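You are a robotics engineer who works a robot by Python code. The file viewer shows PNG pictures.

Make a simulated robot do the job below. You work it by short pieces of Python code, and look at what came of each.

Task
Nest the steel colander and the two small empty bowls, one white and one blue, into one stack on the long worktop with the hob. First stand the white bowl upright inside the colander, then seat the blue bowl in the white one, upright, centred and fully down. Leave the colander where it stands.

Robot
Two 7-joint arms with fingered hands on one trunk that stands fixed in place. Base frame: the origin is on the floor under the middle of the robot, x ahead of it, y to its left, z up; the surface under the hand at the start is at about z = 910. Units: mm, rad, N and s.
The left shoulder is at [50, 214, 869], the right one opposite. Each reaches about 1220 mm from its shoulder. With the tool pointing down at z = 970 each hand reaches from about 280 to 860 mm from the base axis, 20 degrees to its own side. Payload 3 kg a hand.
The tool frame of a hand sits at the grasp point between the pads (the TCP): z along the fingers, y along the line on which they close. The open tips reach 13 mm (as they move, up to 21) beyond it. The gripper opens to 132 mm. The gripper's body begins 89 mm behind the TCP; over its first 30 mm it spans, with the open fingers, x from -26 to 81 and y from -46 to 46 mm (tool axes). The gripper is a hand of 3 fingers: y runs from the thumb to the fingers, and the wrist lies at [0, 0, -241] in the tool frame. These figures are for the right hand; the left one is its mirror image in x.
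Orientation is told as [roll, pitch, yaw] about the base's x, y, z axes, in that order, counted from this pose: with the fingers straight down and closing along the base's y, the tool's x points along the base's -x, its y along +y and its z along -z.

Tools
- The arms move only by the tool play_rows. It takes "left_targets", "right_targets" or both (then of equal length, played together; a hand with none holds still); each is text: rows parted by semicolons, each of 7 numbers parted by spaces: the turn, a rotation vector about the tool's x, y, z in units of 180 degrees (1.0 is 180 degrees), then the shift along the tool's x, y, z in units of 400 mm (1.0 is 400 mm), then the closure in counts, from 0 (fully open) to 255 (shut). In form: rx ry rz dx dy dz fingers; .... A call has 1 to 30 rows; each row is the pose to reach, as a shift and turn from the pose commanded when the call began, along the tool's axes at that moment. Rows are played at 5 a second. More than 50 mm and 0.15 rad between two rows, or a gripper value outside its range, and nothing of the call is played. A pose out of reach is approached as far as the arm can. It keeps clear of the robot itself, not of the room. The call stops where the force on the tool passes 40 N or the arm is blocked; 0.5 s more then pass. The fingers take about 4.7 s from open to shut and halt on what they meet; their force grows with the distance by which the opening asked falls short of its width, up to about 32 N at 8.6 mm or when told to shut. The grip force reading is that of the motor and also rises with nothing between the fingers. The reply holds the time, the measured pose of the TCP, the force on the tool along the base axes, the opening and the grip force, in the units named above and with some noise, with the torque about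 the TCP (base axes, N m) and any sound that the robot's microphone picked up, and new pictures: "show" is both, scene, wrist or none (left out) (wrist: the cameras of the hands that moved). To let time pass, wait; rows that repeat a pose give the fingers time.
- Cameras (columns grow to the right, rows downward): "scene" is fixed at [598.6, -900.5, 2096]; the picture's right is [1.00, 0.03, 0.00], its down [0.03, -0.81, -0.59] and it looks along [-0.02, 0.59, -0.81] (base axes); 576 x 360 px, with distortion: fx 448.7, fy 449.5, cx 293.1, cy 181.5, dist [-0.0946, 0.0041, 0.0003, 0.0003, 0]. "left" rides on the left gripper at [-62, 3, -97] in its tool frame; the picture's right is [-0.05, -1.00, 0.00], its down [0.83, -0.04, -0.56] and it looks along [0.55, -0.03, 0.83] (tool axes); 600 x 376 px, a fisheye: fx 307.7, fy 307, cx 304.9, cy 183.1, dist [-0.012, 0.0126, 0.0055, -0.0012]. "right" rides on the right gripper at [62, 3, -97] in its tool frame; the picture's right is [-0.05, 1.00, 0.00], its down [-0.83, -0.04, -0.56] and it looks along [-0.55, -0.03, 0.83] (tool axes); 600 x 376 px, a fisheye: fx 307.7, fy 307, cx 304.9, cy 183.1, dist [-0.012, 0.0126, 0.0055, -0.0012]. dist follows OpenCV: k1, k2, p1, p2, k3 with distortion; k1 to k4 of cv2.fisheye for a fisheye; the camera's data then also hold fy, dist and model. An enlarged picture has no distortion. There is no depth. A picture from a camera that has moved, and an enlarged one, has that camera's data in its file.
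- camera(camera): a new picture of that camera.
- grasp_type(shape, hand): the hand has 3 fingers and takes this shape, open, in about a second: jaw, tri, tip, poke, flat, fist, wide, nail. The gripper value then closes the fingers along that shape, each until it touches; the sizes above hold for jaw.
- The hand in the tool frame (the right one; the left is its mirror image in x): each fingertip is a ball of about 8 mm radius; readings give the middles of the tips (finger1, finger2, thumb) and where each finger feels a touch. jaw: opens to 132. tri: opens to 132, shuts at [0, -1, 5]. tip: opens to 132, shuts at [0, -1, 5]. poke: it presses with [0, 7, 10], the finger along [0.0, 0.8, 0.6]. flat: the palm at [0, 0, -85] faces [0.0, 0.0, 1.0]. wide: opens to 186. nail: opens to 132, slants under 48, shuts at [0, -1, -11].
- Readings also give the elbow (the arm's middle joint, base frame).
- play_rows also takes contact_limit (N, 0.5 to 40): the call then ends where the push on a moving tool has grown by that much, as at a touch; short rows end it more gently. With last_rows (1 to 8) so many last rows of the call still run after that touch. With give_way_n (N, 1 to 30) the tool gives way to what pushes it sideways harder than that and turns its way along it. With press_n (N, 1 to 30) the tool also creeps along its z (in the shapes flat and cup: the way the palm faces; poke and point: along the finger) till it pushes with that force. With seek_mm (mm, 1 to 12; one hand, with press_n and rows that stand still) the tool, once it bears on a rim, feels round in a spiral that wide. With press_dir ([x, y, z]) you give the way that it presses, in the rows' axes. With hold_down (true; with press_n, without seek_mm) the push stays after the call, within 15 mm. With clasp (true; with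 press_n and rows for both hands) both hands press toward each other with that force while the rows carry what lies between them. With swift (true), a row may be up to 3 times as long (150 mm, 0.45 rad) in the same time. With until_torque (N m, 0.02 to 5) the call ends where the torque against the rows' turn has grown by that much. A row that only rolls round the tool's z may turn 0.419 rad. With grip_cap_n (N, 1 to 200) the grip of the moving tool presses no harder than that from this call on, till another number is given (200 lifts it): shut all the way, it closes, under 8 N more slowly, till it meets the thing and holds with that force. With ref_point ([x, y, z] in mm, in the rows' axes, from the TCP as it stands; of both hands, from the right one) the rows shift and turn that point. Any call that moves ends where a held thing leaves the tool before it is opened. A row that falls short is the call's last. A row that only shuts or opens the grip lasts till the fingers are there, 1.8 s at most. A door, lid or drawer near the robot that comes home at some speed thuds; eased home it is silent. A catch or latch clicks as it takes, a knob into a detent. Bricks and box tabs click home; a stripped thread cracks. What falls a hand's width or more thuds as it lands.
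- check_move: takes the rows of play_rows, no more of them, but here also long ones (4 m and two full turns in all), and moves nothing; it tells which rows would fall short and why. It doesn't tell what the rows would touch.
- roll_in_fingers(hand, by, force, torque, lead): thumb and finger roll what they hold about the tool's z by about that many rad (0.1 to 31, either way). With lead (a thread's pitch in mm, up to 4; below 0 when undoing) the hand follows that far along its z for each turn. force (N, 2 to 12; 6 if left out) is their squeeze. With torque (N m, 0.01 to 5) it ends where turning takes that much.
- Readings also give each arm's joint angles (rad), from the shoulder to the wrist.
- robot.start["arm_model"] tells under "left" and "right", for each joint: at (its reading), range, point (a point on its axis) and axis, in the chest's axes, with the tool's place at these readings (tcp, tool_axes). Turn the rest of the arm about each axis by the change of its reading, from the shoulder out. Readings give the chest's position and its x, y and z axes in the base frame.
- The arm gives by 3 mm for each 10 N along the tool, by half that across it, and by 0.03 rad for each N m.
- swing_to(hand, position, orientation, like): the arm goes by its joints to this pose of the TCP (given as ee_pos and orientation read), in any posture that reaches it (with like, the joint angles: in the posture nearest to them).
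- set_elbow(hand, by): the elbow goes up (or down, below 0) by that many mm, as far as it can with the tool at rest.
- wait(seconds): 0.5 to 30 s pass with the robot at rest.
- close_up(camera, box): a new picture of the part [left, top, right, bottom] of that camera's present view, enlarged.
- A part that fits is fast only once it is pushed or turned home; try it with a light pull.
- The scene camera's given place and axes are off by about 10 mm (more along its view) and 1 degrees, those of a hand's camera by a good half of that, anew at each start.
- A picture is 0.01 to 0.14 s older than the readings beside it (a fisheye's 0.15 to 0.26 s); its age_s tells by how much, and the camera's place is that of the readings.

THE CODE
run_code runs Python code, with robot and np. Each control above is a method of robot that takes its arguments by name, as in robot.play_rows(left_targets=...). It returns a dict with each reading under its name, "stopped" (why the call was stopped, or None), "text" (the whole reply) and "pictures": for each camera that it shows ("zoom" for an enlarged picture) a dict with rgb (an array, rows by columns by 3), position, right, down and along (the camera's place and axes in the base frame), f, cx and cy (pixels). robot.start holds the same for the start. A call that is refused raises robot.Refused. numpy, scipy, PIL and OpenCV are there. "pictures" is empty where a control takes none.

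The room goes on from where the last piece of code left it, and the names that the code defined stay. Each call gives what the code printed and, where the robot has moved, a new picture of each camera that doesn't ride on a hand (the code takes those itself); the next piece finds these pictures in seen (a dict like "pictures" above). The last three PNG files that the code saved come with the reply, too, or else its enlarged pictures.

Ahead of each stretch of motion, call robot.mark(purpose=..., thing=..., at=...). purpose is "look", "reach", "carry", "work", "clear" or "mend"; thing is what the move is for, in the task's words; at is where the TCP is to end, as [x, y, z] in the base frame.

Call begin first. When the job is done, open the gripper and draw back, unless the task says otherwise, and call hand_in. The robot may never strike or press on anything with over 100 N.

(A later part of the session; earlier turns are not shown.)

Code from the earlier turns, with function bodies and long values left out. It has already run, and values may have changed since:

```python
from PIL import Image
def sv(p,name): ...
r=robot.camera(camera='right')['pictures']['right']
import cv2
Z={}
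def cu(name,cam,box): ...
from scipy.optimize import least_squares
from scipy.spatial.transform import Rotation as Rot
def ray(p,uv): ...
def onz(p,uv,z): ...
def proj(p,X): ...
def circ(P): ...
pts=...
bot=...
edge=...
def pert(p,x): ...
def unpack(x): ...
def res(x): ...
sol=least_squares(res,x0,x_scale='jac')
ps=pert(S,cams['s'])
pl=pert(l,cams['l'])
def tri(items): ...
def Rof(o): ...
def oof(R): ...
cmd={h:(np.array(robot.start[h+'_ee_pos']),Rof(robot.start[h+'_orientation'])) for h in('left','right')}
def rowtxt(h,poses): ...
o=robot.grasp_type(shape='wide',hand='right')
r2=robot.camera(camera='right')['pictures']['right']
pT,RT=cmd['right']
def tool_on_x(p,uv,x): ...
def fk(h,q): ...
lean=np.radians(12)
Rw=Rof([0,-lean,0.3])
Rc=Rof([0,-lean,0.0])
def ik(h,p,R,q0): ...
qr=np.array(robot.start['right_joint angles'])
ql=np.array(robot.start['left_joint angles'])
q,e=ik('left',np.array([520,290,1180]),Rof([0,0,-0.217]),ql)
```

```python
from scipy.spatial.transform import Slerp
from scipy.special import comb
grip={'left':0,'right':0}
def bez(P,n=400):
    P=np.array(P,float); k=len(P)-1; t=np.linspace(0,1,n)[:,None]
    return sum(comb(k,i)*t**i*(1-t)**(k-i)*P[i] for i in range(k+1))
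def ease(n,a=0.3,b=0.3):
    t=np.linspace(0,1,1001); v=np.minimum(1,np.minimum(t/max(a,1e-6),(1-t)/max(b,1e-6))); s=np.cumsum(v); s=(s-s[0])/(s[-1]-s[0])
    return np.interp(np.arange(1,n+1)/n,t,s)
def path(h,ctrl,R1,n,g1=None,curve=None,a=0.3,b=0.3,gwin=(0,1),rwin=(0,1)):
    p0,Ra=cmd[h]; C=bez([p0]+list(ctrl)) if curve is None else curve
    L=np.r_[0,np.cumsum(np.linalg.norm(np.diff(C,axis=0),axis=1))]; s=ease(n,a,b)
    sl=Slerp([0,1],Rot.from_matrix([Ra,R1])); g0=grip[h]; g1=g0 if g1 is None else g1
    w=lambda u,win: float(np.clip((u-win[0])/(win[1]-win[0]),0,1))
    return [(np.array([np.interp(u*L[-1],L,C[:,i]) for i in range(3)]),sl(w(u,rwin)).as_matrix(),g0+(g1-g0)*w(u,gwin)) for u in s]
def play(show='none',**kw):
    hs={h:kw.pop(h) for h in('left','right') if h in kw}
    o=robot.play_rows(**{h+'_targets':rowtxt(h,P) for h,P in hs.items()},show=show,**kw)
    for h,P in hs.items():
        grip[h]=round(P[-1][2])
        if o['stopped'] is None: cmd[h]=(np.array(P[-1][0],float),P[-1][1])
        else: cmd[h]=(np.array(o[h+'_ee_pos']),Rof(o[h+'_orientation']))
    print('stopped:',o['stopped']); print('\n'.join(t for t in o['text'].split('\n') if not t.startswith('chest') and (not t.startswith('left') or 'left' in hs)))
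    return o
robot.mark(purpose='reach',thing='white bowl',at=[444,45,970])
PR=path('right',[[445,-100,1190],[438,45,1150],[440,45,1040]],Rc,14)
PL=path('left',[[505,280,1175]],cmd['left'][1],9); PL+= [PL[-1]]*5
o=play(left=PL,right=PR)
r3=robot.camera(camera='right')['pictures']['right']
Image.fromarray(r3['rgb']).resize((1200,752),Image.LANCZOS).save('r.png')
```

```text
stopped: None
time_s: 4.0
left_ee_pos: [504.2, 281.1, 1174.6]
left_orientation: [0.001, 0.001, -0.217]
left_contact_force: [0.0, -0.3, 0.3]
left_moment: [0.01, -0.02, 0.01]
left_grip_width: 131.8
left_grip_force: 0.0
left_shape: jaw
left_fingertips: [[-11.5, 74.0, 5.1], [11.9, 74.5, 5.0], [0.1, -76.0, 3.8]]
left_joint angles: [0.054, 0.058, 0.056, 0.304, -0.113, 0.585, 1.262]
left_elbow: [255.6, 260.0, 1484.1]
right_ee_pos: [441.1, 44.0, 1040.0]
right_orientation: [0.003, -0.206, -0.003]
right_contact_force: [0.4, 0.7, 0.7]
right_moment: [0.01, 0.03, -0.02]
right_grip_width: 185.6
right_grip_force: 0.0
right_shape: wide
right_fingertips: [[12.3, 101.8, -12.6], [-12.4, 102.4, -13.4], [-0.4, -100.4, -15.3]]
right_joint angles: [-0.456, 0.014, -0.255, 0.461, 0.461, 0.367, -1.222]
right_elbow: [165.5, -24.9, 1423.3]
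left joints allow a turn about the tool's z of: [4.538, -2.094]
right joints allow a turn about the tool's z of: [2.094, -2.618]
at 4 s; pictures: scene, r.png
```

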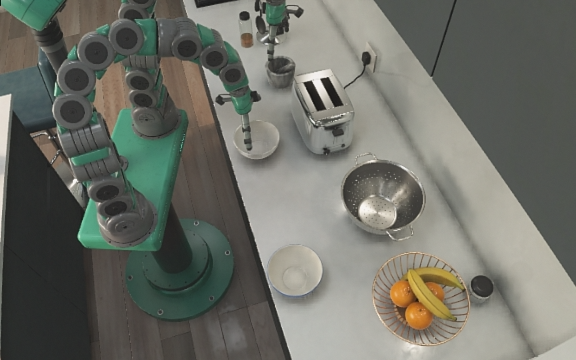

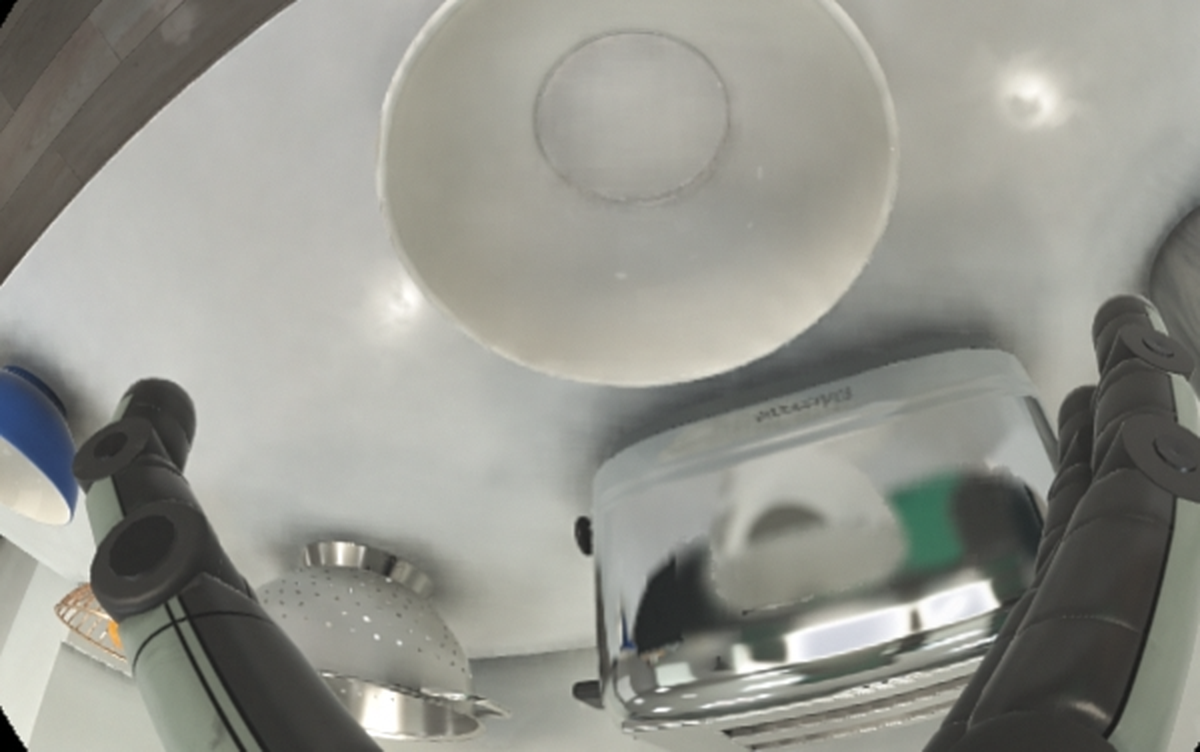

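```python
Z['r_white.2']=r3
o_pre=o
z=robot.close_up(camera='scene',box=[225,108,290,166])['pictures']['zoom']; Z['s_white.2']=z
Image.fromarray(z['rgb']).resize((1152,716),Image.LANCZOS).save('a.png')
cu('r_white.3','right',[180,0,460,205])
cu('r_col.2','right',[115,255,265,376])
```

```text
r_white.3 (600, 600, 3) {'position': array([ 358.7,   47.8, 1123.2]), 'right': array([0.053, 0.999, 0.011]), 'down': array([ 0.699, -0.045,  0.713]), 'along': array([ 0.713, -0.03 , -0.701]), 'f': 527.5, 'cx': 261.6, 'cy': 479.2, 'age_s': 0.213}
r_col.2 (600, 600, 3) {'position': array([ 358.7,   47.8, 1123.2]), 'right': array([0.053, 0.999, 0.011]), 'down': array([ 0.699, -0.045,  0.713]), 'along': array([ 0.713, -0.03 , -0.701]), 'f': 838.8, 'cx': 711.5, 'cy': -163.0, 'age_s': 0.213}
at 4 s; pictures: a.png, r_white.3.png, r_col.2.png
```

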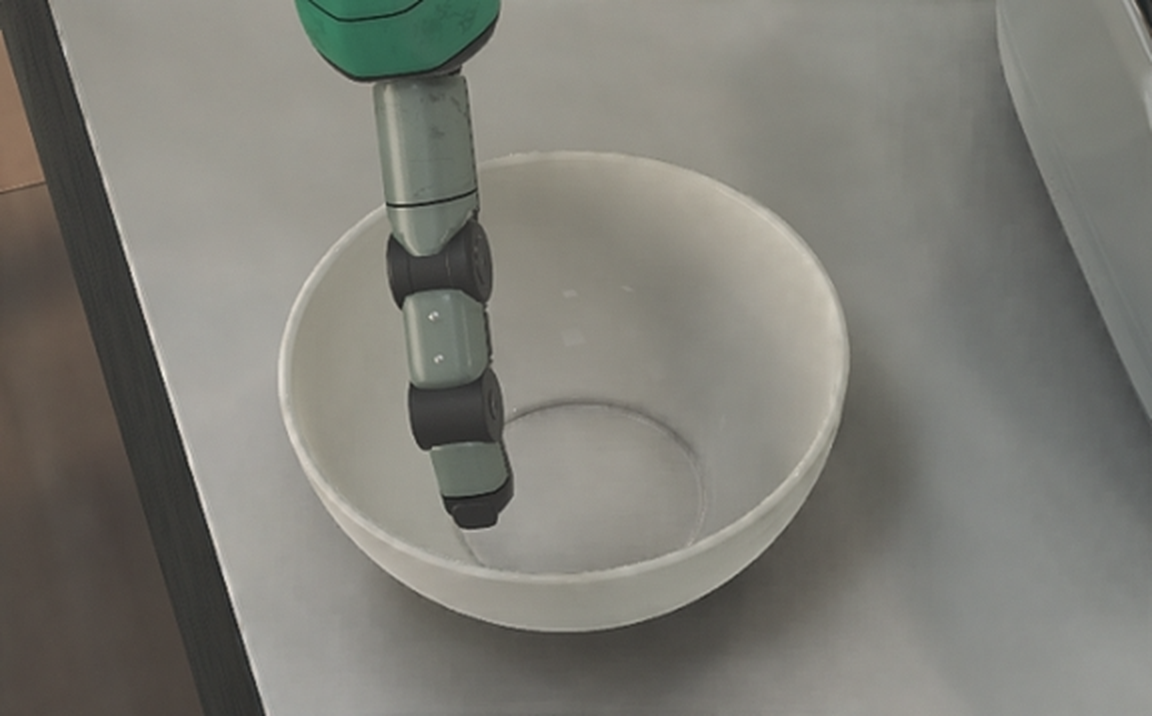

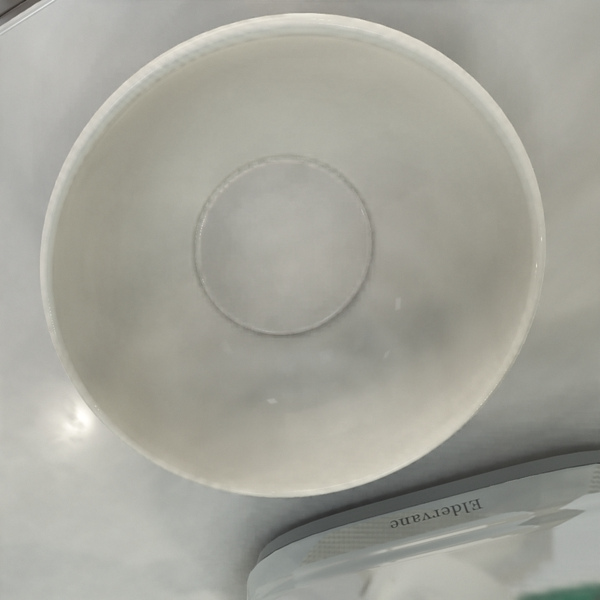

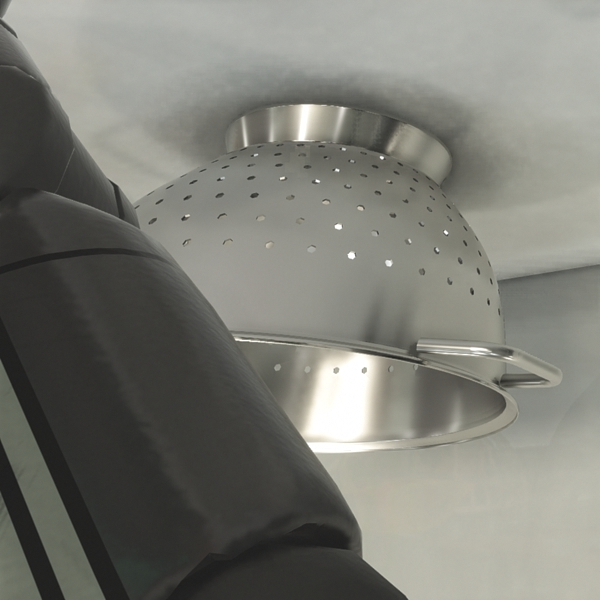

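```python
pts['r_white.3']=[(40,265),(48,200),(78,133),(130,75),(200,33),(300,13),(385,27),(455,64),(510,125),(540,195),(546,250),(535,320),(500,388),(445,443),(380,479),(285,497),(200,484),(135,450),(82,398),(50,335)]
bot['r_white.3']=[(193,245),(203,203),(235,170),(285,154),(330,167),(362,198),(375,243),(363,290),(330,323),(283,336),(235,323),(203,289)]
pts['s_white.2']=(np.array([(278,380),(292,305),(335,240),(380,207),(490,160),(570,151),(660,160),(740,192),(805,245),(840,305),(850,365),(832,440),(785,502),(715,552),(640,578),(560,586),(470,576),(390,546),(325,495),(290,440)])-.5)/2
pts['r_col.2']=[(235,333),(300,336),(360,343),(410,354),(505,390),(519,410),(505,428),(460,442),(400,450),(325,453)]
edge['r_white.2']=np.array([(297,0),(152,130),(0,288)])/2
def pert(p,x):
    q=dict(p); B=np.stack([p['right'],p['down'],p['along']],1); B2=B@Rot.from_rotvec(x[3:6]).as_matrix(); q['position']=p['position']+B@x[:3]
    q['right'],q['down'],q['along']=B2.T; return q
th=np.linspace(0,2*np.pi,721)
def cdist(p,P,c,z,R,rho=0,tilt=(0,0)):
    # signed distance (px) of picture points from the outline of a ring
    X=np.c_[R*np.cos(th),R*np.sin(th),0*th]@Rot.from_rotvec([tilt[0],tilt[1],0]).as_matrix().T+[c[0],c[1],z]
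    U=proj(p,X); P=np.array(P,float); M=(U[1:]+U[:-1])/2; i=np.argmin(((P[:,None]-M[None])**2).sum(2),1)
    T=U[i+1]-U[i]; N=np.c_[T[:,1],-T[:,0]]; N/=np.linalg.norm(N,axis=1,keepdims=True); N*=np.sign(((M[i]-U.mean(0))*N).sum(1))[:,None]
    d=((P-M[i])*N).sum(1)
    if rho:
        a=ray(p,M[i]); b=ray(p,M[i]+T/np.linalg.norm(T,axis=1,keepdims=True)); n=np.cross(a,b); n/=np.linalg.norm(n,axis=1,keepdims=True)
        ang=np.abs((ray(p,M[i]+N)*n).sum(1)); d-=rho/np.linalg.norm(X[i]-p['position'],axis=1)/ang
    return d
tipW=np.array(o_pre['right_ee_pos'])+Rof(o_pre['right_orientation'])@np.array([0,-101,-15])
known=[('s_white.2',tipW,np.array([478,492])/2,2.5)]
def res(x):
    cams,O,E=unpack(x); r=[]
    for c,s in zip('slr',(1,.55,.55)):
        r+=list(cams[c][:3]/(np.array([6,6,12])*s))+list(cams[c][3:]/(np.radians(0.7)*s))
    for n,P in pts.items():
        o=O[n[2:].split('.')[0]]; r+=list(cdist(pert(Z[n],cams[n[0]]),P,o[:2],o[2]-1.5,o[3]-1.5,1.5)/2.0)
    for n,P in bot.items():
        o=O[n[2:].split('.')[0]]; r+=list(cdist(pert(Z[n],cams[n[0]]),P,o[:2],o[4],o[5])/2.0)
    for n,P in edge.items():
        X=onz(pert(Z[n],cams[n[0]]),P,E[2]); r+=list((X[:,0]*np.cos(E[0])+X[:,1]*np.sin(E[0])-E[1])/2)
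    for n,X,uv,s in known: r+=list((proj(pert(Z[n],cams[n[0]]),X)[0]-uv)/s)
    r.append((E[2]-910)/4)
    r.append((O['white'][4]-E[2]-10)/5); r.append((O['blue'][4]-E[2]-10)/5)
    return np.array(r)
x0=np.r_[np.zeros(18),sol.x[18:]]
xs=np.r_[np.tile([1,1,1,.002,.002,.002],3),np.ones(18),[.002,1,1]]
sol=least_squares(res,x0,x_scale=xs,loss='soft_l1',diff_step=None); cams,O,E=unpack(sol.x)
print(sol.cost,len(sol.fun)); print(cams); print(O); print(E)
print(np.sqrt(np.diag(np.linalg.inv(sol.jac.T@sol.jac)))[18:])
for n,P in pts.items():
    o=O[n[2:].split('.')[0]]; print(n,np.round(cdist(pert(Z[n],cams[n[0]]),P,o[:2],o[2]-1.5,o[3]-1.5,1.5),1))
pr=pert(r3,cams['r']); RT=Rof(o_pre['right_orientation'])
print(2*proj(pr,np.array(o_pre['right_ee_pos'])+np.array(o_pre['right_fingertips'])@RT.T))
print(2*proj(r3,np.array(o_pre['right_ee_pos'])+np.array(o_pre['right_fingertips'])@RT.T))
```

```text
66.57692833870819 276
{'s': array([ 3.133, -1.227, 14.466, -0.017, -0.004, -0.006]), 'l': array([-4.122,  0.879, -2.842,  0.007, -0.017, -0.003]), 'r': array([-4.101,  0.761, -0.615,  0.003,  0.005, -0.015])}
{'white': array([443.542,  49.718, 978.078,  74.551, 918.98 ,  34.804]), 'blue': array([ 586.169, -404.253,  980.87 ,   74.15 ,  921.015,   34.476]), 'col': array([ 825.648, -189.657, 1034.869,  120.267,  929.588,   52.956])}
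[  0.354 336.105 907.705]
[1.229 2.487 2.549 0.222 2.62  0.191 1.615 2.602 2.743 0.327 2.852 0.261 1.67  2.847 2.717 0.443 2.997 0.707 0.004 2.182 3.02 ]
l_white [-1.2 -1.6 -0.2  1.6  3.5  2.2 -0.5 -2.3 -2.  -0.8  0.7  1.6  0.9  0.9  0.5  1.2 -0.9 -3.8]
s_white [ 0.4 -0.5 -0.3 -0.9  0.5  3.6  4.2  2.5  1.9]
r_blue [ 1.   0.7 -0.8  0.   1.4 -0.3 -2.8 -4.2 -3.6 -0.1  1.5  3.  -0.7 -1.5 -1.8 -0.4 -1.6  0.3  0.4]
s_blue [ 0.5  0.1  0.2  1.3  0.6  0.4  0.  -0.6 -0.1 -0.5  0.1  1.4  0.9  1.8  1.5  0.4]
s_col [-0.9 -3.  -0.2  0.2 -0.2 -0.   0.5  0.3 -0.2 -1.1 -1.2 -0.1 -0.8 -1.3  0.7  1.7  0.1]
r_col [-1.1  0.3  0.6  3.7  3.6  0.1 -3.7 -4.  -2.1 -1.7 -0.   0.1  0.7  1.7 -0.1]
r_white [-1.6  0.5 -3.6 -4.  -1.8 -4.8  2.7 -0.1 -1.2 -1.8 -4.7 -3.8  1.1  1.2  0.1 -4.6 -8.7]
r_white.3 [-1.3  0.2  1.1  1.2  1.4  1.   0.1 -0.3 -1.4 -0.8 -0.5  0.6  0.7  0.2  0.1 -0.3 -0.1 -0.9 -0.5 -0.4]
s_white.2 [ 1.1  2.2  2.9  1.1  0.7  0.   0.3 -0.1  0.1  0.4  1.   1.6  1.2  1.5  0.6 -0.7 -1.1 -0.7 -0.1  0.7]
r_col.2 [-2.9  0.2  1.9  0.9  0.7  2.7  1.5  0.5  1.1  2. ]
[[1111.65   328.575]
 [1076.759  424.111]
 [ 159.624  410.244]]
[[1103.986  322.178]
 [1070.24   419.731]
 [ 149.197  418.34 ]]
at 4 s; pictures: none, as the robot has not moved
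```

```python
robot.mark(purpose='reach',thing='white bowl',at=[445.5,50,968])
o=play(right=path('right',[[445,50,1005],[445.3,50,968]],Rc,6,g1=12))
p,R=cmd['right']
o=play(right=[(p,R,255)]*2,grip_cap_n=18)
r4=robot.camera(camera='right')['pictures']['right']; o_g=o
Image.fromarray(r4['rgb']).resize((1200,752),Image.LANCZOS).save('r.png')
z=robot.close_up(camera='scene',box=[225,108,290,166])['pictures']['zoom']; Z['s_g1']=z
Image.fromarray(z['rgb']).resize((1152,716),Image.LANCZOS).save('a.png')
```

```text
stopped: None
time_s: 5.6
right_ee_pos: [445.2, 51.0, 967.9]
right_orientation: [0.003, -0.206, -0.003]
right_contact_force: [-0.4, -0.5, 0.1]
right_moment: [0.0, -0.01, -0.06]
right_grip_width: 177.1
right_grip_force: 0.0
right_shape: wide
right_fingertips: [[11.8, 97.2, -9.0], [-12.7, 96.7, -9.7], [0.5, -97.6, -12.2]]
right_joint angles: [-0.518, 0.044, -0.257, 0.499, 0.515, 0.291, -1.246]
right_elbow: [190.0, -3.9, 1391.3]
right joints allow a turn about the tool's z of: [4.538, -2.618]
stopped: None
time_s: 8.0
right_ee_pos: [445.8, 49.2, 970.4]
right_orientation: [0.001, -0.208, -0.001]
right_contact_force: [-0.7, -1.1, 4.3]
right_mean force: [-0.16, -0.52, 1.13]
right_moment: [-0.1, -0.01, -0.02]
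right_grip_width: 147.0
right_grip_force: 18.1
right_shape: wide
right_fingertips: [[11.7, 78.8, 2.0], [-12.6, 79.0, 2.6], [-0.2, -82.9, -1.2]]
right_touch: [[12.1, 72.0, -10.7], [-11.0, 72.2, -6.5], [-0.5, -76.7, -9.0]]
right_joint angles: [-0.517, 0.044, -0.258, 0.499, 0.515, 0.293, -1.244]
right_elbow: [186.4, -5.4, 1391.6]
right joints allow a turn about the tool's z of: [4.538, -2.618]
at 8 s; pictures: scene, r.png, a.png
```

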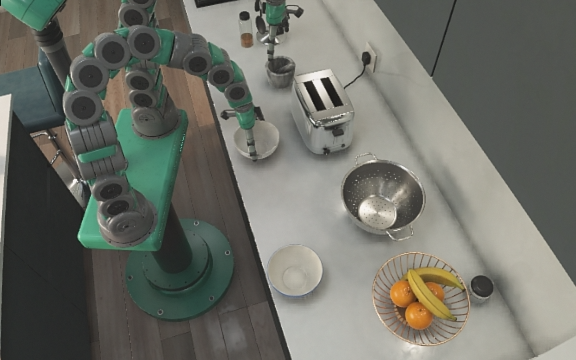

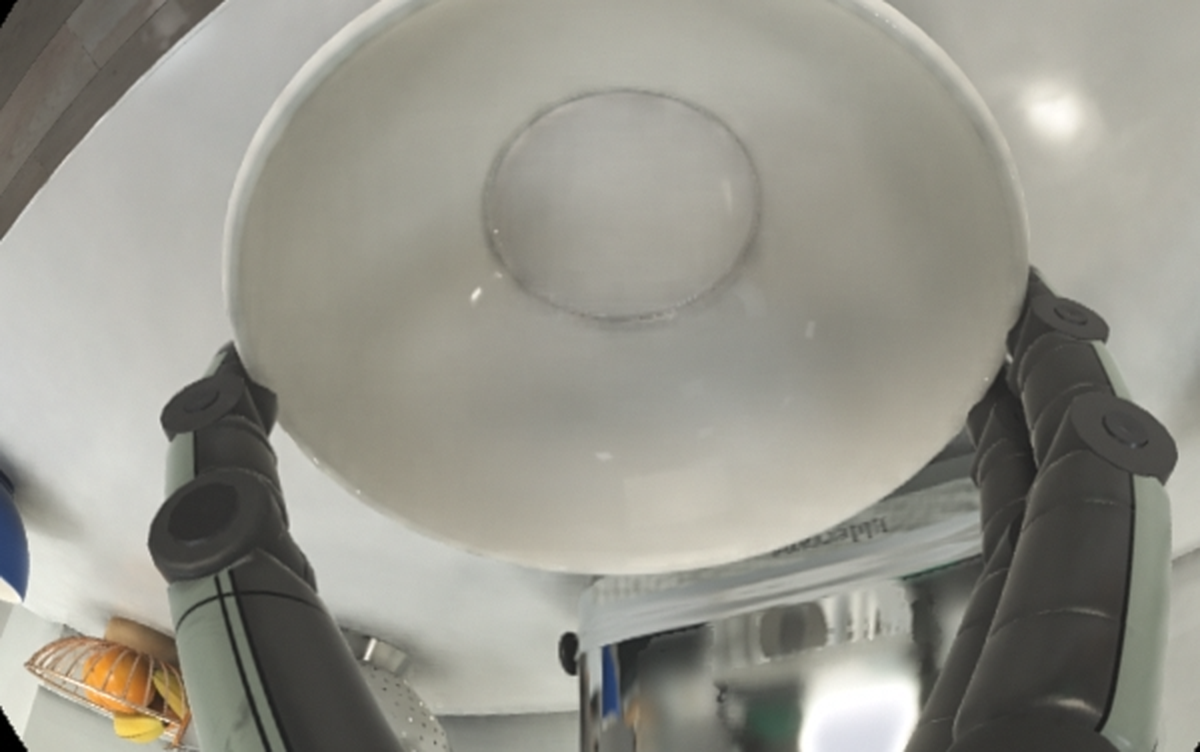

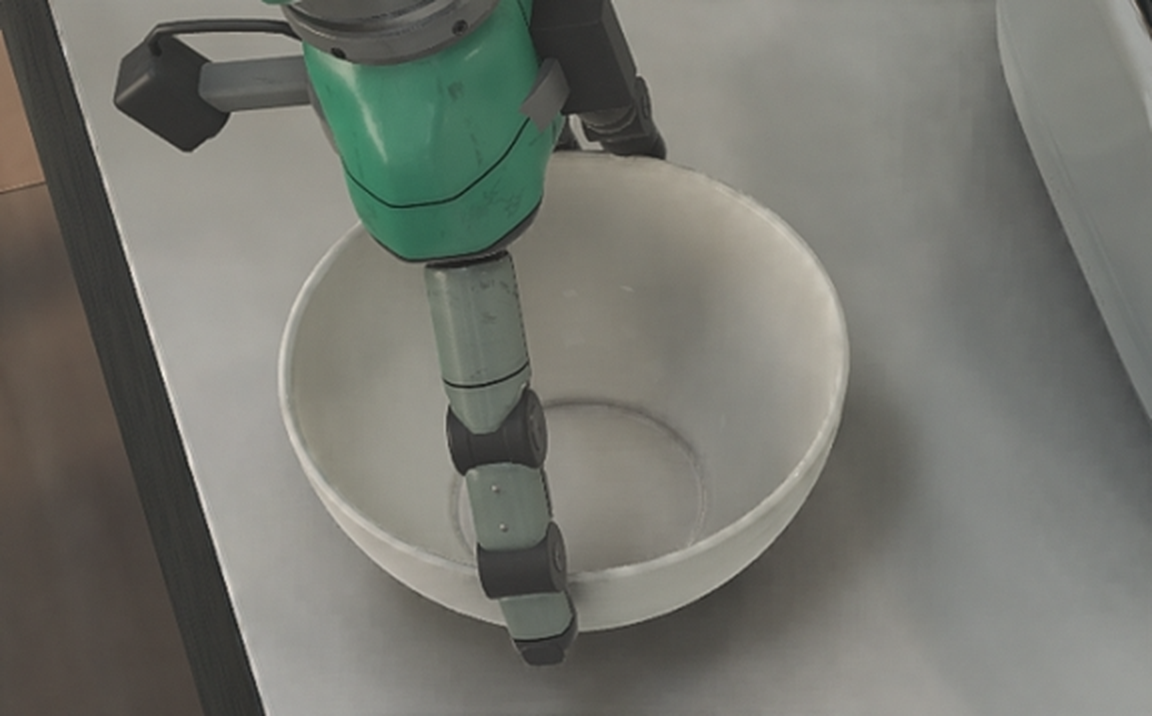

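```python
robot.mark(purpose='carry',thing='white bowl',at=[827,-191,984])
p,R=cmd['right']
o=play(right=path('right',[p+[0,0,30],p+[2,-8,50]],Rc,5,a=0.5,b=0.2)); o_l=o
r5=robot.camera(camera='right')['pictures']['right']
Image.fromarray(r5['rgb']).resize((1200,752),Image.LANCZOS).save('r.png')
```

```text
stopped: stopped in row 5 (right hand): the held thing left the tool; the commanded pose is now the measured one
time_s: 9.3
right_ee_pos: [448.5, 41.3, 1017.6]
right_orientation: [0.002, -0.21, 0.0]
right_contact_force: [0.5, 2.0, 1.8]
right_moment: [0.03, -0.01, -0.02]
right_grip_width: 120.4
right_grip_force: 17.7
right_shape: wide
right_fingertips: [[12.0, 56.4, 10.2], [-12.2, 54.9, 8.6], [0.0, -51.5, 9.5]]
right_touch: [[11.6, 48.8, 10.8], [-10.0, 48.1, 10.5], -]
right_joint angles: [-0.463, 0.023, -0.255, 0.473, 0.476, 0.34, -1.244]
right_elbow: [175.4, -23.8, 1417.0]
right joints allow a turn about the tool's z of: [2.618, -2.618]
stopped in row 5 (right hand): the held thing left the tool; the commanded pose is now the measured one
at 10 s; pictures: scene, r.png
```

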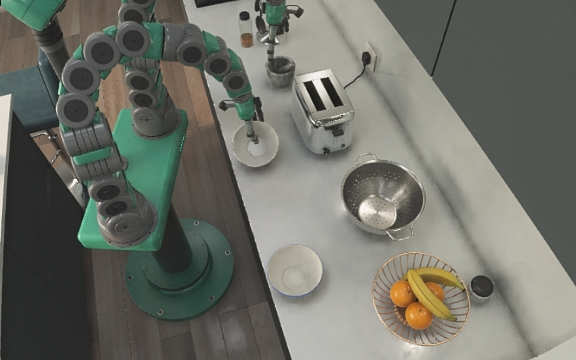

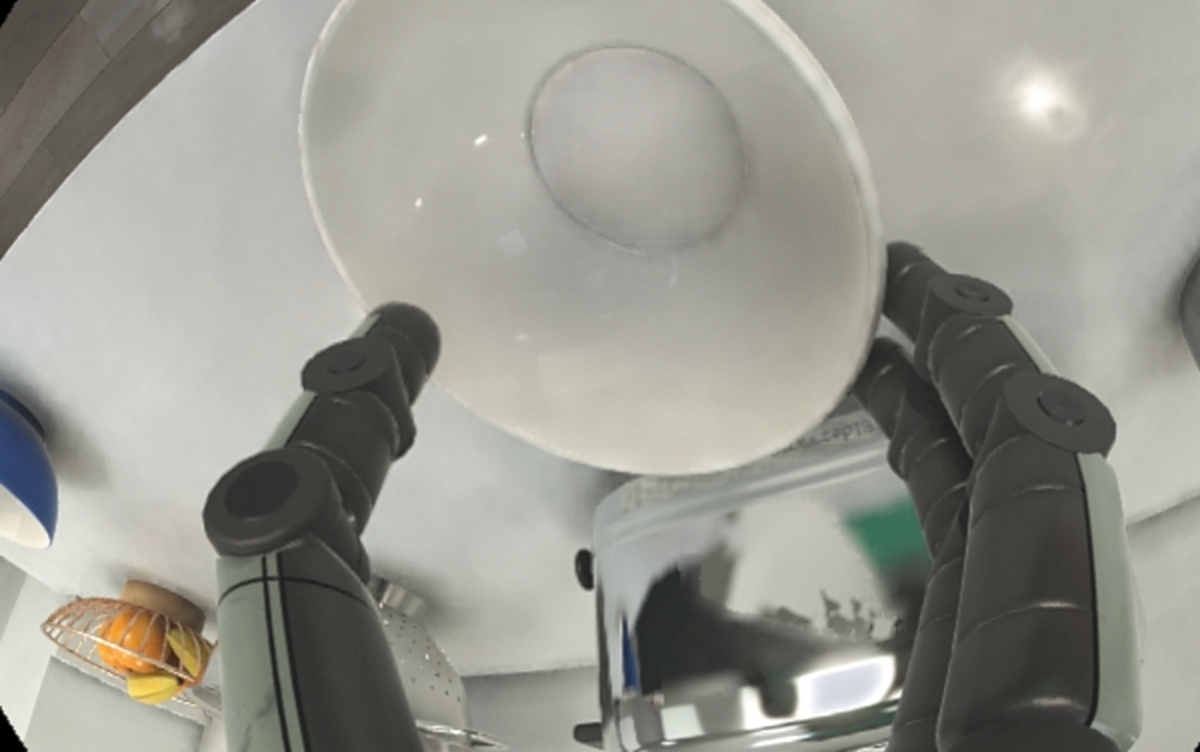

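```python
r6=robot.camera(camera='right')['pictures']['right']
Image.fromarray(r6['rgb']).resize((1200,752),Image.LANCZOS).save('r.png')
z=robot.close_up(camera='scene',box=[225,112,290,172])['pictures']['zoom']; Z['s_g2']=z
Image.fromarray(z['rgb']).resize((1152,716),Image.LANCZOS).save('a.png')
l6=robot.camera(camera='left')['pictures']['left']
Image.fromarray(l6['rgb']).resize((1200,752),Image.LANCZOS).save('l.png')
```

```text
at 12 s; pictures: r.png, a.png, l.png
```

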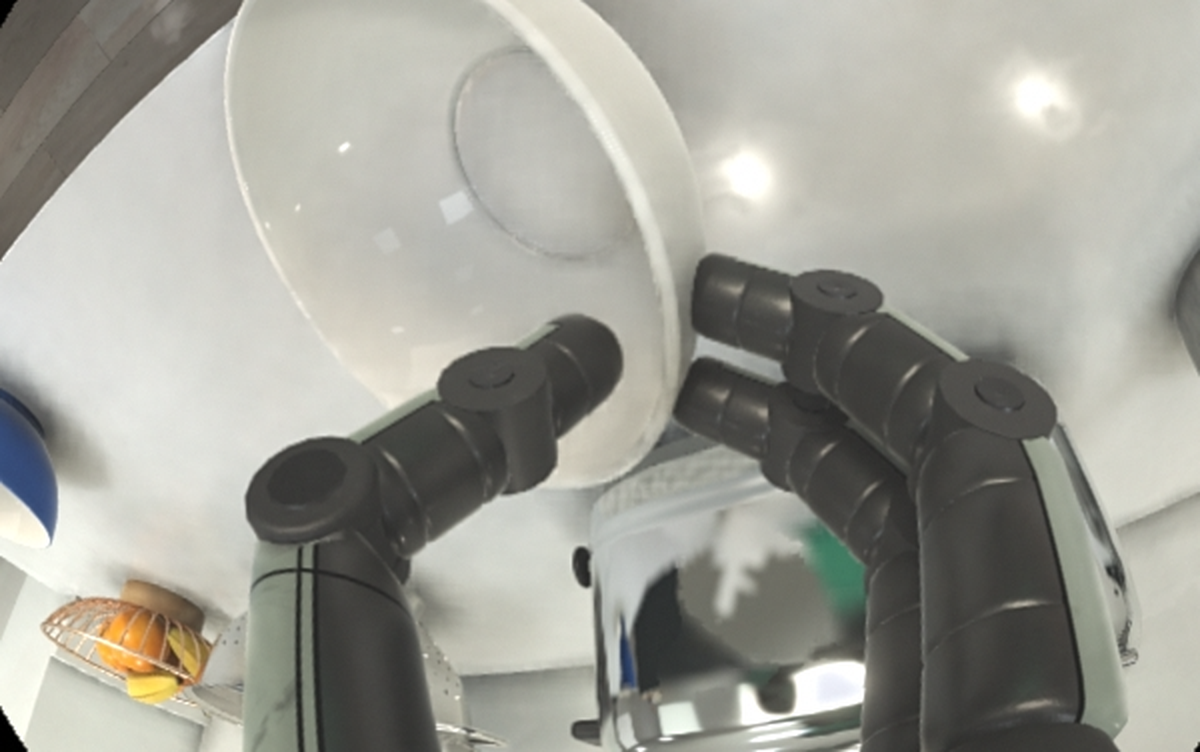

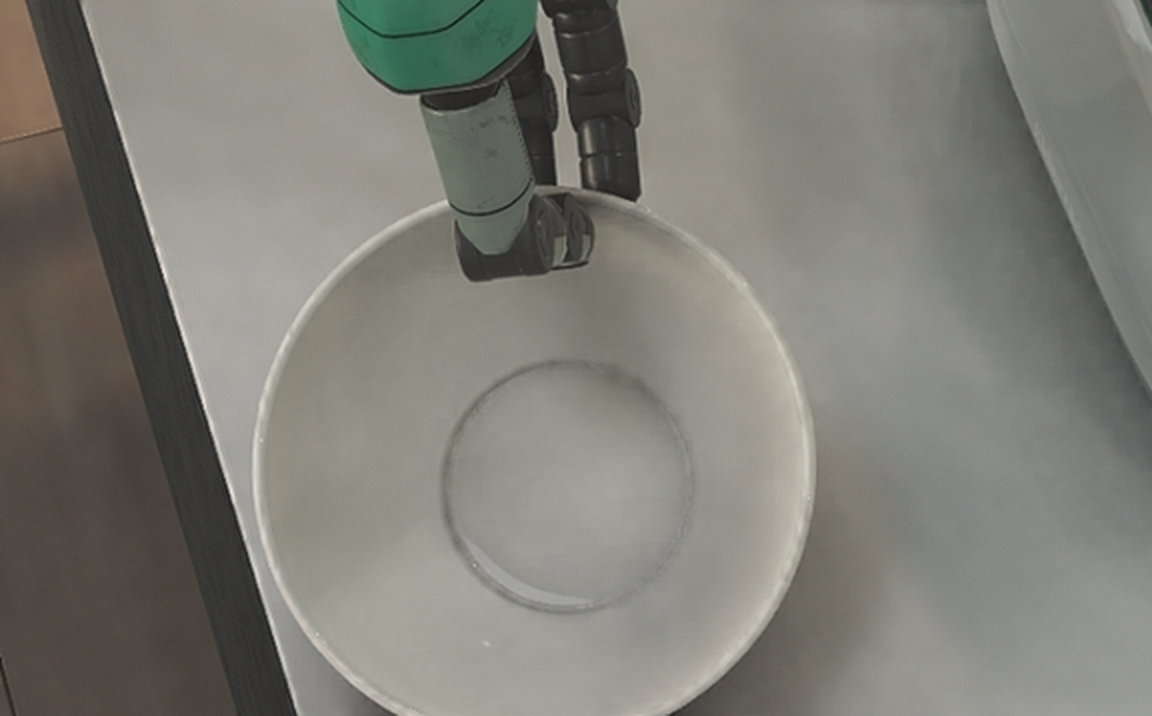

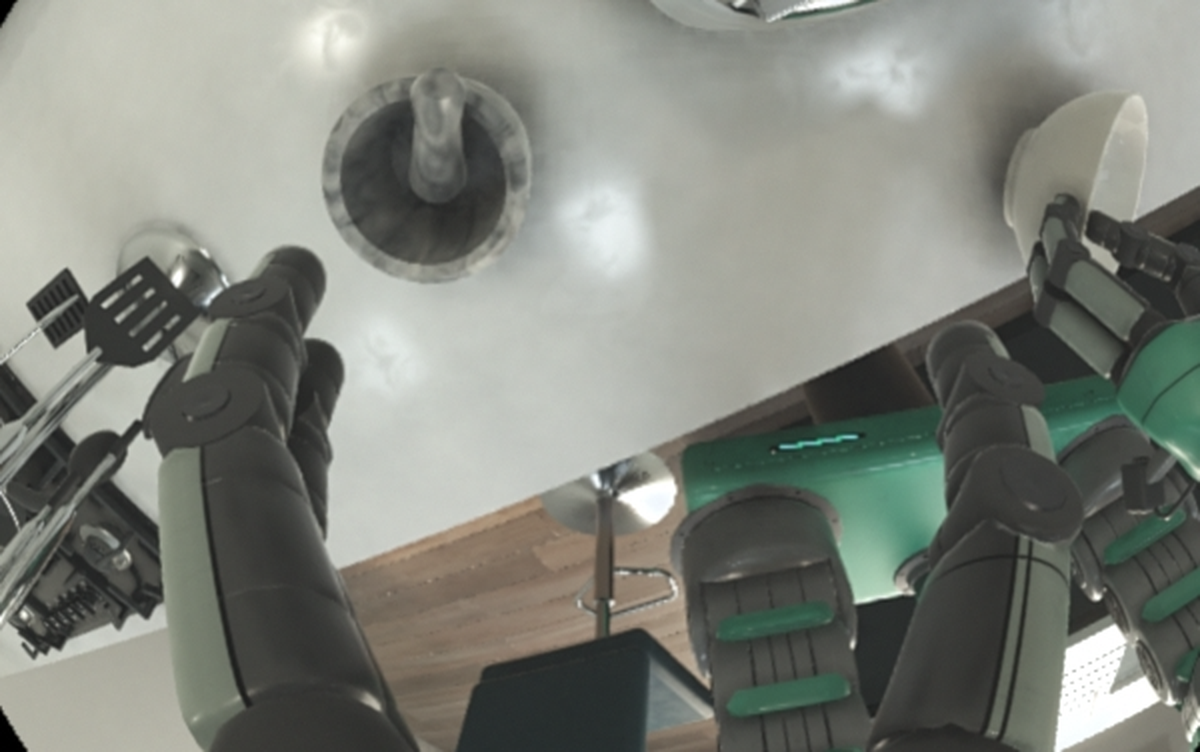

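```python
robot.mark(purpose='mend',thing='white bowl',at=[448,41,1017])
o=robot.wait(seconds=0.5); print('\n'.join(t for t in o['text'].split('\n') if not t.startswith('left'))); o_m=o
r6=robot.camera(camera='right')['pictures']['right']
Image.fromarray(r6['rgb']).resize((1200,752),Image.LANCZOS).save('r.png')
z=robot.close_up(camera='scene',box=[222,115,290,180])['pictures']['zoom']; Z['s_g2']=z
Image.fromarray(z['rgb']).resize((1152,716),Image.LANCZOS).save('a.png')
cu('l_g2','left',[485,35,600,160])
```

```text
time_s: 12.4
right_ee_pos: [447.5, 42.8, 1018.7]
right_orientation: [0.006, -0.206, -0.004]
right_contact_force: [0.0, 3.7, 4.8]
right_mean force: [-0.51, 3.25, 4.7]
right_moment: [0.08, 0.04, -0.04]
right_grip_width: 12.5
right_grip_force: 18.0
right_shape: wide
right_fingertips: [[11.7, 9.9, 2.7], [-11.5, 8.5, 2.2], [0.1, -7.6, -0.8]]
right_touch: [[12.8, 6.4, 5.2], [-9.5, 1.3, 4.9], [0.4, -1.4, -2.4]]
right_joint angles: [-0.461, 0.023, -0.255, 0.471, 0.476, 0.342, -1.243]
right_elbow: [176.1, -20.7, 1415.2]
chest position: [-0.0, -0.1, 954.6]
chest axes: [[1.0, 0.0, 0.0], [0.0, 1.0, 0.0], [0.0, 0.0, 1.0]]
l_g2 (600, 600, 3) {'position': array([ 564.5,  272.2, 1272.2]), 'right': array([-0.163, -0.987,  0.   ]), 'down': array([-0.819,  0.136,  0.557]), 'along': array([-0.55 ,  0.091, -0.83 ]), 'f': 635.2, 'cx': -423.4, 'cy': 584.4, 'age_s': 0.176}
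at 12 s; pictures: scene, r.png, a.png, l_g2.png
```

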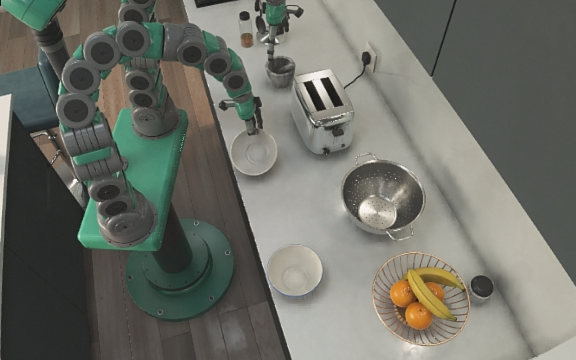

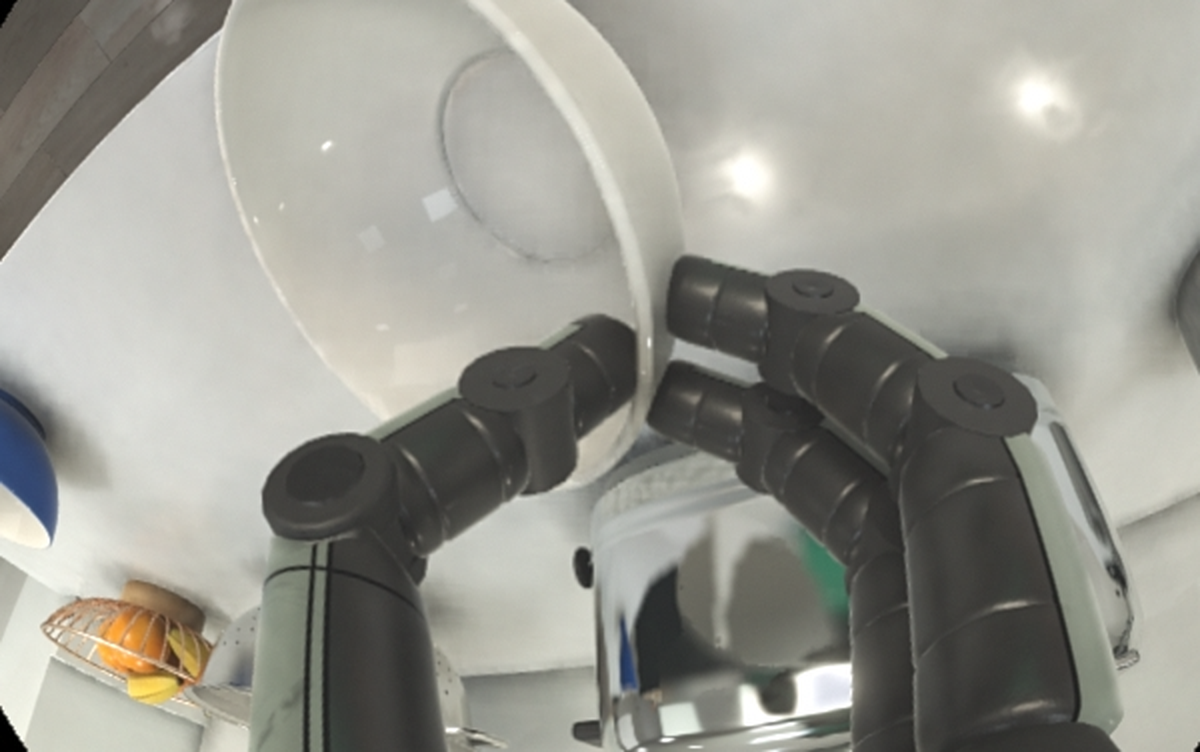

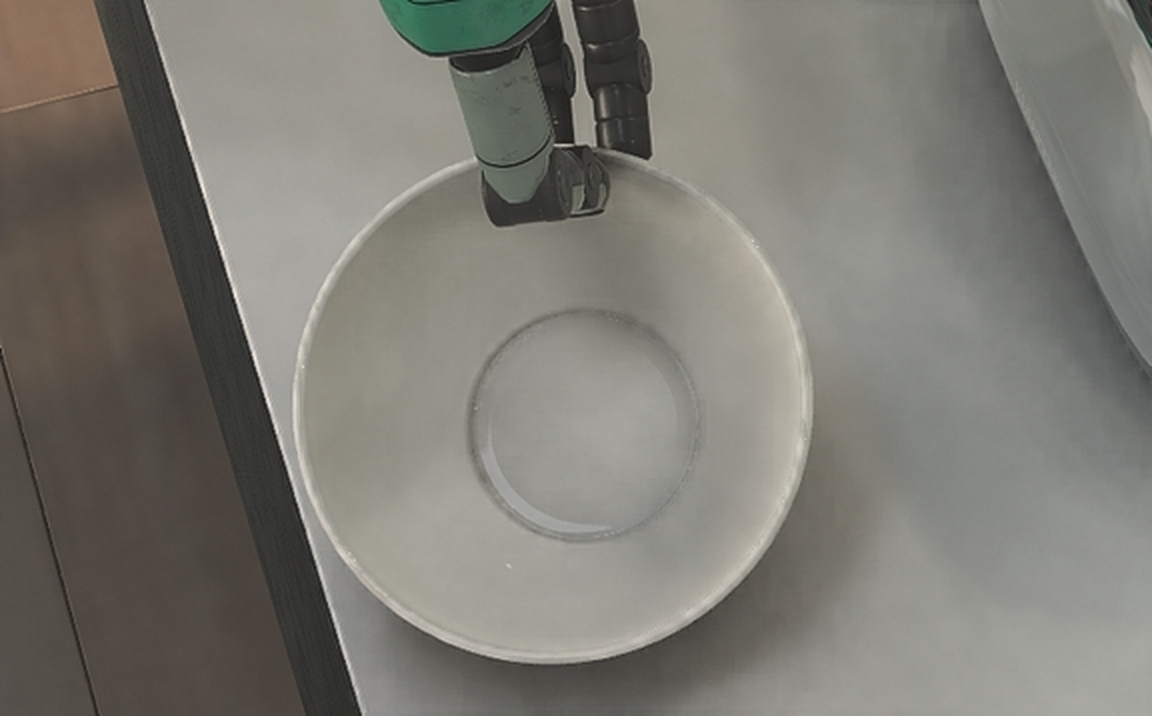

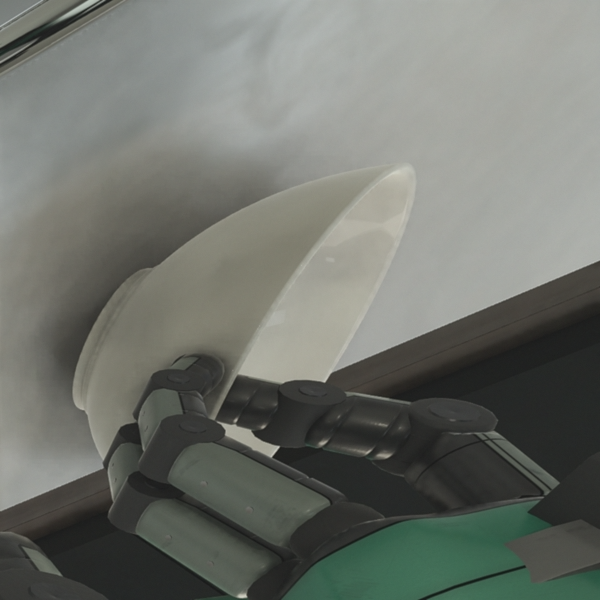

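```python
def tool_x(p,o,uv,x):
    p=pert(p,cams['r']); RT=Rof(o['right_orientation']); pT=np.array(o['right_ee_pos'])
    d=RT.T@ray(p,np.array(uv)/2)[0]; c=RT.T@(p['position']-pT); return c+d*(x-c[0])/d[0]
for nm,p,oo,L in(('jaw open',r,robot.start,[((252,380),9),((233,505),10),((1037,305),21),((1093,415),22)]),
 ('wide open',r3,o_pre,[((112,445),9),((138,548),10),((1155,348),21),((1175,453),22)]),
 ('grip',r4,o_g,[((203,400),9),((201,511),10),((1072,314),21),((1125,429),22)]),
 ('slip',r5,o_l,[((346,363),9),((257,491),10),((967,292),21),((1062,405),22)]),
 ('pinch',r6,o_m,[((513,376),9),((322,475),10),((812,290),21),((979,391),22)])):
    print(nm,oo['right_fingertips'])
    for uv,x in L: print('  ',tool_x(p,oo,uv,x))
def fitpose(views,x0,R=74.7,Rb=34.8,dep=59.5,prior=None):
    def f(x):
        Rm=Rot.from_rotvec([x[3],x[4],0]).as_matrix(); rr=[]
        for p,rim,bt in views:
            c=x[:3]-1.5*Rm[:,2]; b=x[:3]-dep*Rm[:,2]
            if rim is not None: rr+=list(cdist(p,rim,c[:2],c[2],R-1.5,1.5,x[3:5]))
            if bt is not None: rr+=list(cdist(p,bt,b[:2],b[2],Rb,0,x[3:5]))
        return np.array(rr)
    s=least_squares(f,x0,x_scale=[1,1,1,.01,.01],loss='soft_l1'); return s.x,np.sqrt(np.mean(s.fun**2))
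h2=lambda L:(np.array(L,float)-.5)/2
v1=(pert(Z['s_g2'],cams['s']),h2([(293,410),(312,308),(372,217),(460,160),(660,166),(750,232),(800,320),(813,410),(790,510),(725,600),(640,650),(555,664),(460,646),(370,590),(310,500)]),h2([(470,425),(495,352),(540,317),(590,309),(650,332),(690,380),(700,430),(680,492),(635,530),(580,541),(520,520),(483,478)]))
v2=(pert(r6,cams['r']),h2([(230,10),(215,85),(228,180),(265,275),(320,360),(380,415)]),h2([(490,53),(452,78),(439,125),(450,185),(485,235),(530,260),(570,262)]))
v3=(pert(Z['l_g2'],cams['l']),[(215,420),(238,360),(275,295),(320,237),(365,188),(400,165),(415,175),(408,222),(375,300),(330,378)],None)
for V in([v1,v2,v3],[v1,v2],[v2]):
    x,e=fitpose(V,[440,-20,985,0.55,0]); print(x,np.degrees(x[3:]),e)
```

```text
jaw open [[12.1, 73.9, 5.0], [-12.4, 73.7, 4.7], [0.7, -75.5, 3.5]]
   [  9.    -66.477 -19.102]
   [ 10.    -52.742 -50.303]
   [ 21.     68.684 -21.293]
   [ 22.     57.3   -51.557]
wide open [[12.3, 101.8, -12.6], [-12.4, 102.4, -13.4], [-0.4, -100.4, -15.3]]
   [  9.    -90.94  -37.991]
   [ 10.    -66.603 -60.134]
   [ 21.     90.59  -33.778]
   [ 22.     69.383 -59.756]
grip [[11.7, 78.8, 2.0], [-12.6, 79.0, 2.6], [-0.2, -82.9, -1.2]]
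   [  9.    -75.963 -21.21 ]
   [ 10.    -58.544 -48.928]
   [ 21.     79.163 -19.189]
   [ 22.     64.576 -51.155]
slip [[12.0, 56.4, 10.2], [-12.2, 54.9, 8.6], [0.0, -51.5, 9.5]]
   [  9.    -48.703 -12.905]
   [ 10.    -50.161 -46.643]
   [ 21.     59.125 -15.092]
   [ 22.     56.172 -48.285]
pinch [[11.7, 9.9, 2.7], [-11.5, 8.5, 2.2], [0.1, -7.6, -0.8]]
   [  9.    -16.688 -18.306]
   [ 10.    -39.986 -42.252]
   [ 21.     29.893 -14.682]
   [ 22.     44.023 -43.524]
[441.101 -16.83  986.24    0.575  -0.069] [32.972 -3.951] 1.8551676476375212
[441.184 -16.593 985.94    0.574  -0.072] [32.884 -4.103] 1.2005579826564674
[444.073 -17.496 983.441   0.562  -0.069] [32.227 -3.927] 0.5690209657903095
at 12 s; pictures: none, as the robot has not moved
```

```python
x,e=fitpose([v1,v2,v3],[440,-20,985,0.55,0])
Rb=Rot.from_rotvec([x[3],x[4],0]); ax=Rb.as_matrix()[:,2]; c=x[:3]+[0,-2,1.5]
u=np.array([0,0,-1.])+ax*ax[2]; u/=np.linalg.norm(u)
pT=np.array(o_m['right_ee_pos'])
print('TCP in bowl frame',Rb.inv().apply(pT-c))
for H,rf in((70,35),(71,37)):
    piv=c-H*ax+rf*u; print('pivot',piv,'end TCP',piv+Rb.inv().apply(pT-piv),'end centre',piv+Rb.inv().apply(c-piv))
im=cv2.resize(r4['rgb'],None,fx=3,fy=3,interpolation=cv2.INTER_CUBIC)
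RT=Rof(o_g['right_orientation']); pg=np.array(o_g['right_ee_pos']); pp=pert(r4,cams['r'])
for X,col in((o_g['right_fingertips'],(255,0,0)),(o_g['right_touch'],(0,255,0))):
    for uv in proj(pp,pg+np.array(X)@RT.T): cv2.circle(im,tuple(int(v) for v in uv*3+1),4,col,-1)
Image.fromarray(np.hstack([im[380:900,180:600],im[300:820,1380:1800]])).resize((1260,780)).save('a.png')
```

```text
TCP in bowl frame [ 7.212 68.42  -8.026]
pivot [442.179  -9.841 910.003] end TCP [453.555  93.33  971.976] end centre [446.343  24.91  980.003]
pivot [442.045 -10.959 908.07 ] end TCP [453.66   94.198 971.044] end centre [446.447  25.778 979.07 ]
at 12 s; pictures: a.png
```

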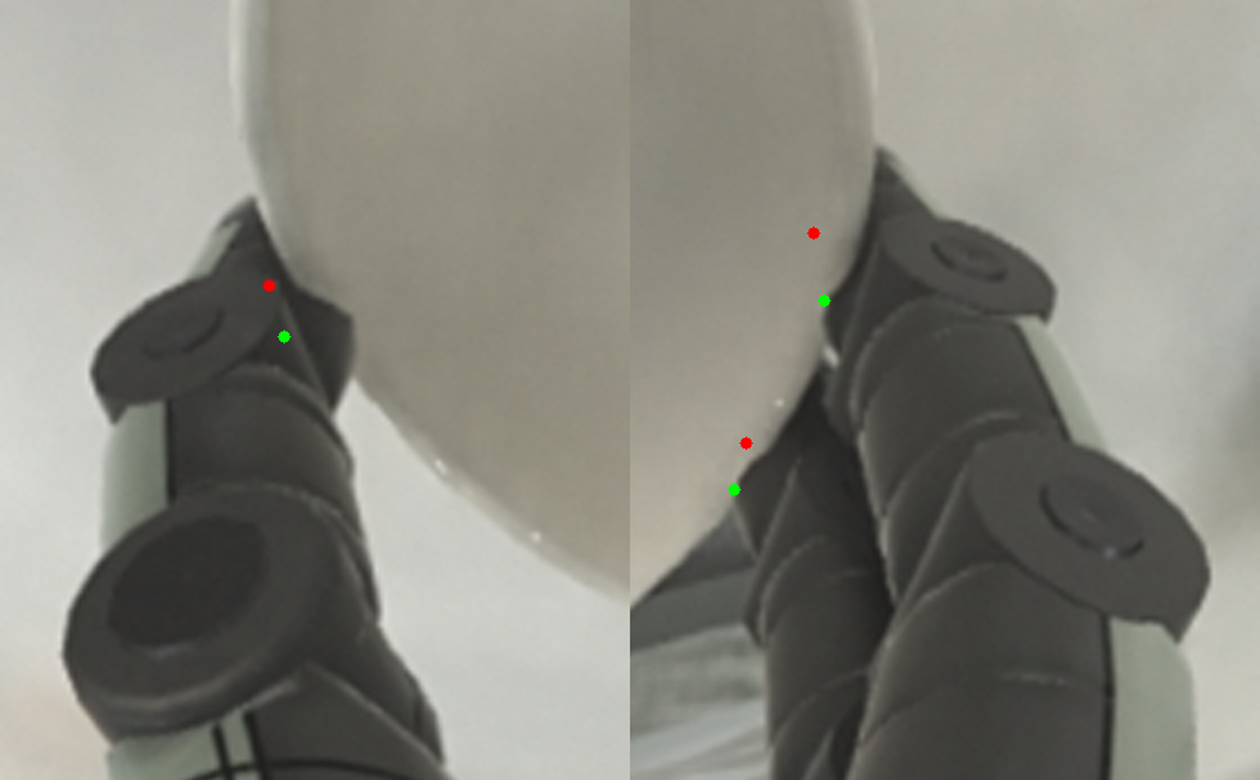

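```python
robot.mark(purpose='mend',thing='white bowl',at=[453.5,94.5,972.5])
piv=c-70*ax+35*u; p0=pT+[0,1.0,0.5]
Rh=cmd['right'][1]
rows=[(piv+Rot.from_rotvec(-s*Rb.as_rotvec()).apply(p0-piv)+[0,0,0.8],Rh,255) for s in ease(10,.3,.4)]
rows+=[rows[-1]]
o=play(right=rows); o_r=o
r7=robot.camera(camera='right')['pictures']['right']
Image.fromarray(r7['rgb']).resize((1200,752),Image.LANCZOS).save('r.png')
z=robot.close_up(camera='scene',box=[225,112,290,172])['pictures']['zoom']; Z['s_g3']=z
Image.fromarray(z['rgb']).resize((1152,716),Image.LANCZOS).save('a.png')
cu('l_g3','left',[455,35,580,160])
```

```text
stopped: None
time_s: 14.8
right_ee_pos: [453.0, 94.8, 973.5]
right_orientation: [0.0, -0.206, -0.004]
right_contact_force: [-0.7, -1.1, 1.9]
right_moment: [-0.02, 0.03, 0.02]
right_grip_width: 7.5
right_grip_force: 18.8
right_shape: wide
right_fingertips: [[12.3, 8.2, 4.1], [-12.1, 8.0, 4.0], [0.8, -5.4, -0.1]]
right_touch: [[11.0, 3.3, 2.1], [-9.4, 3.5, 2.2], [-0.2, 0.3, 1.9]]
right_joint angles: [-0.529, 0.066, -0.281, 0.463, 0.524, 0.316, -1.155]
right_elbow: [195.8, 20.8, 1385.1]
right joints allow a turn about the tool's z of: [4.363, -2.618]
l_g3 (600, 600, 3) {'position': array([ 564.4,  272.1, 1272.2]), 'right': array([-0.163, -0.987,  0.   ]), 'down': array([-0.819,  0.135,  0.557]), 'along': array([-0.55 ,  0.091, -0.83 ]), 'f': 690.1, 'cx': -368.0, 'cy': 589.3, 'age_s': 0.185}
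at 15 s; pictures: scene, r.png, a.png, l_g3.png
```

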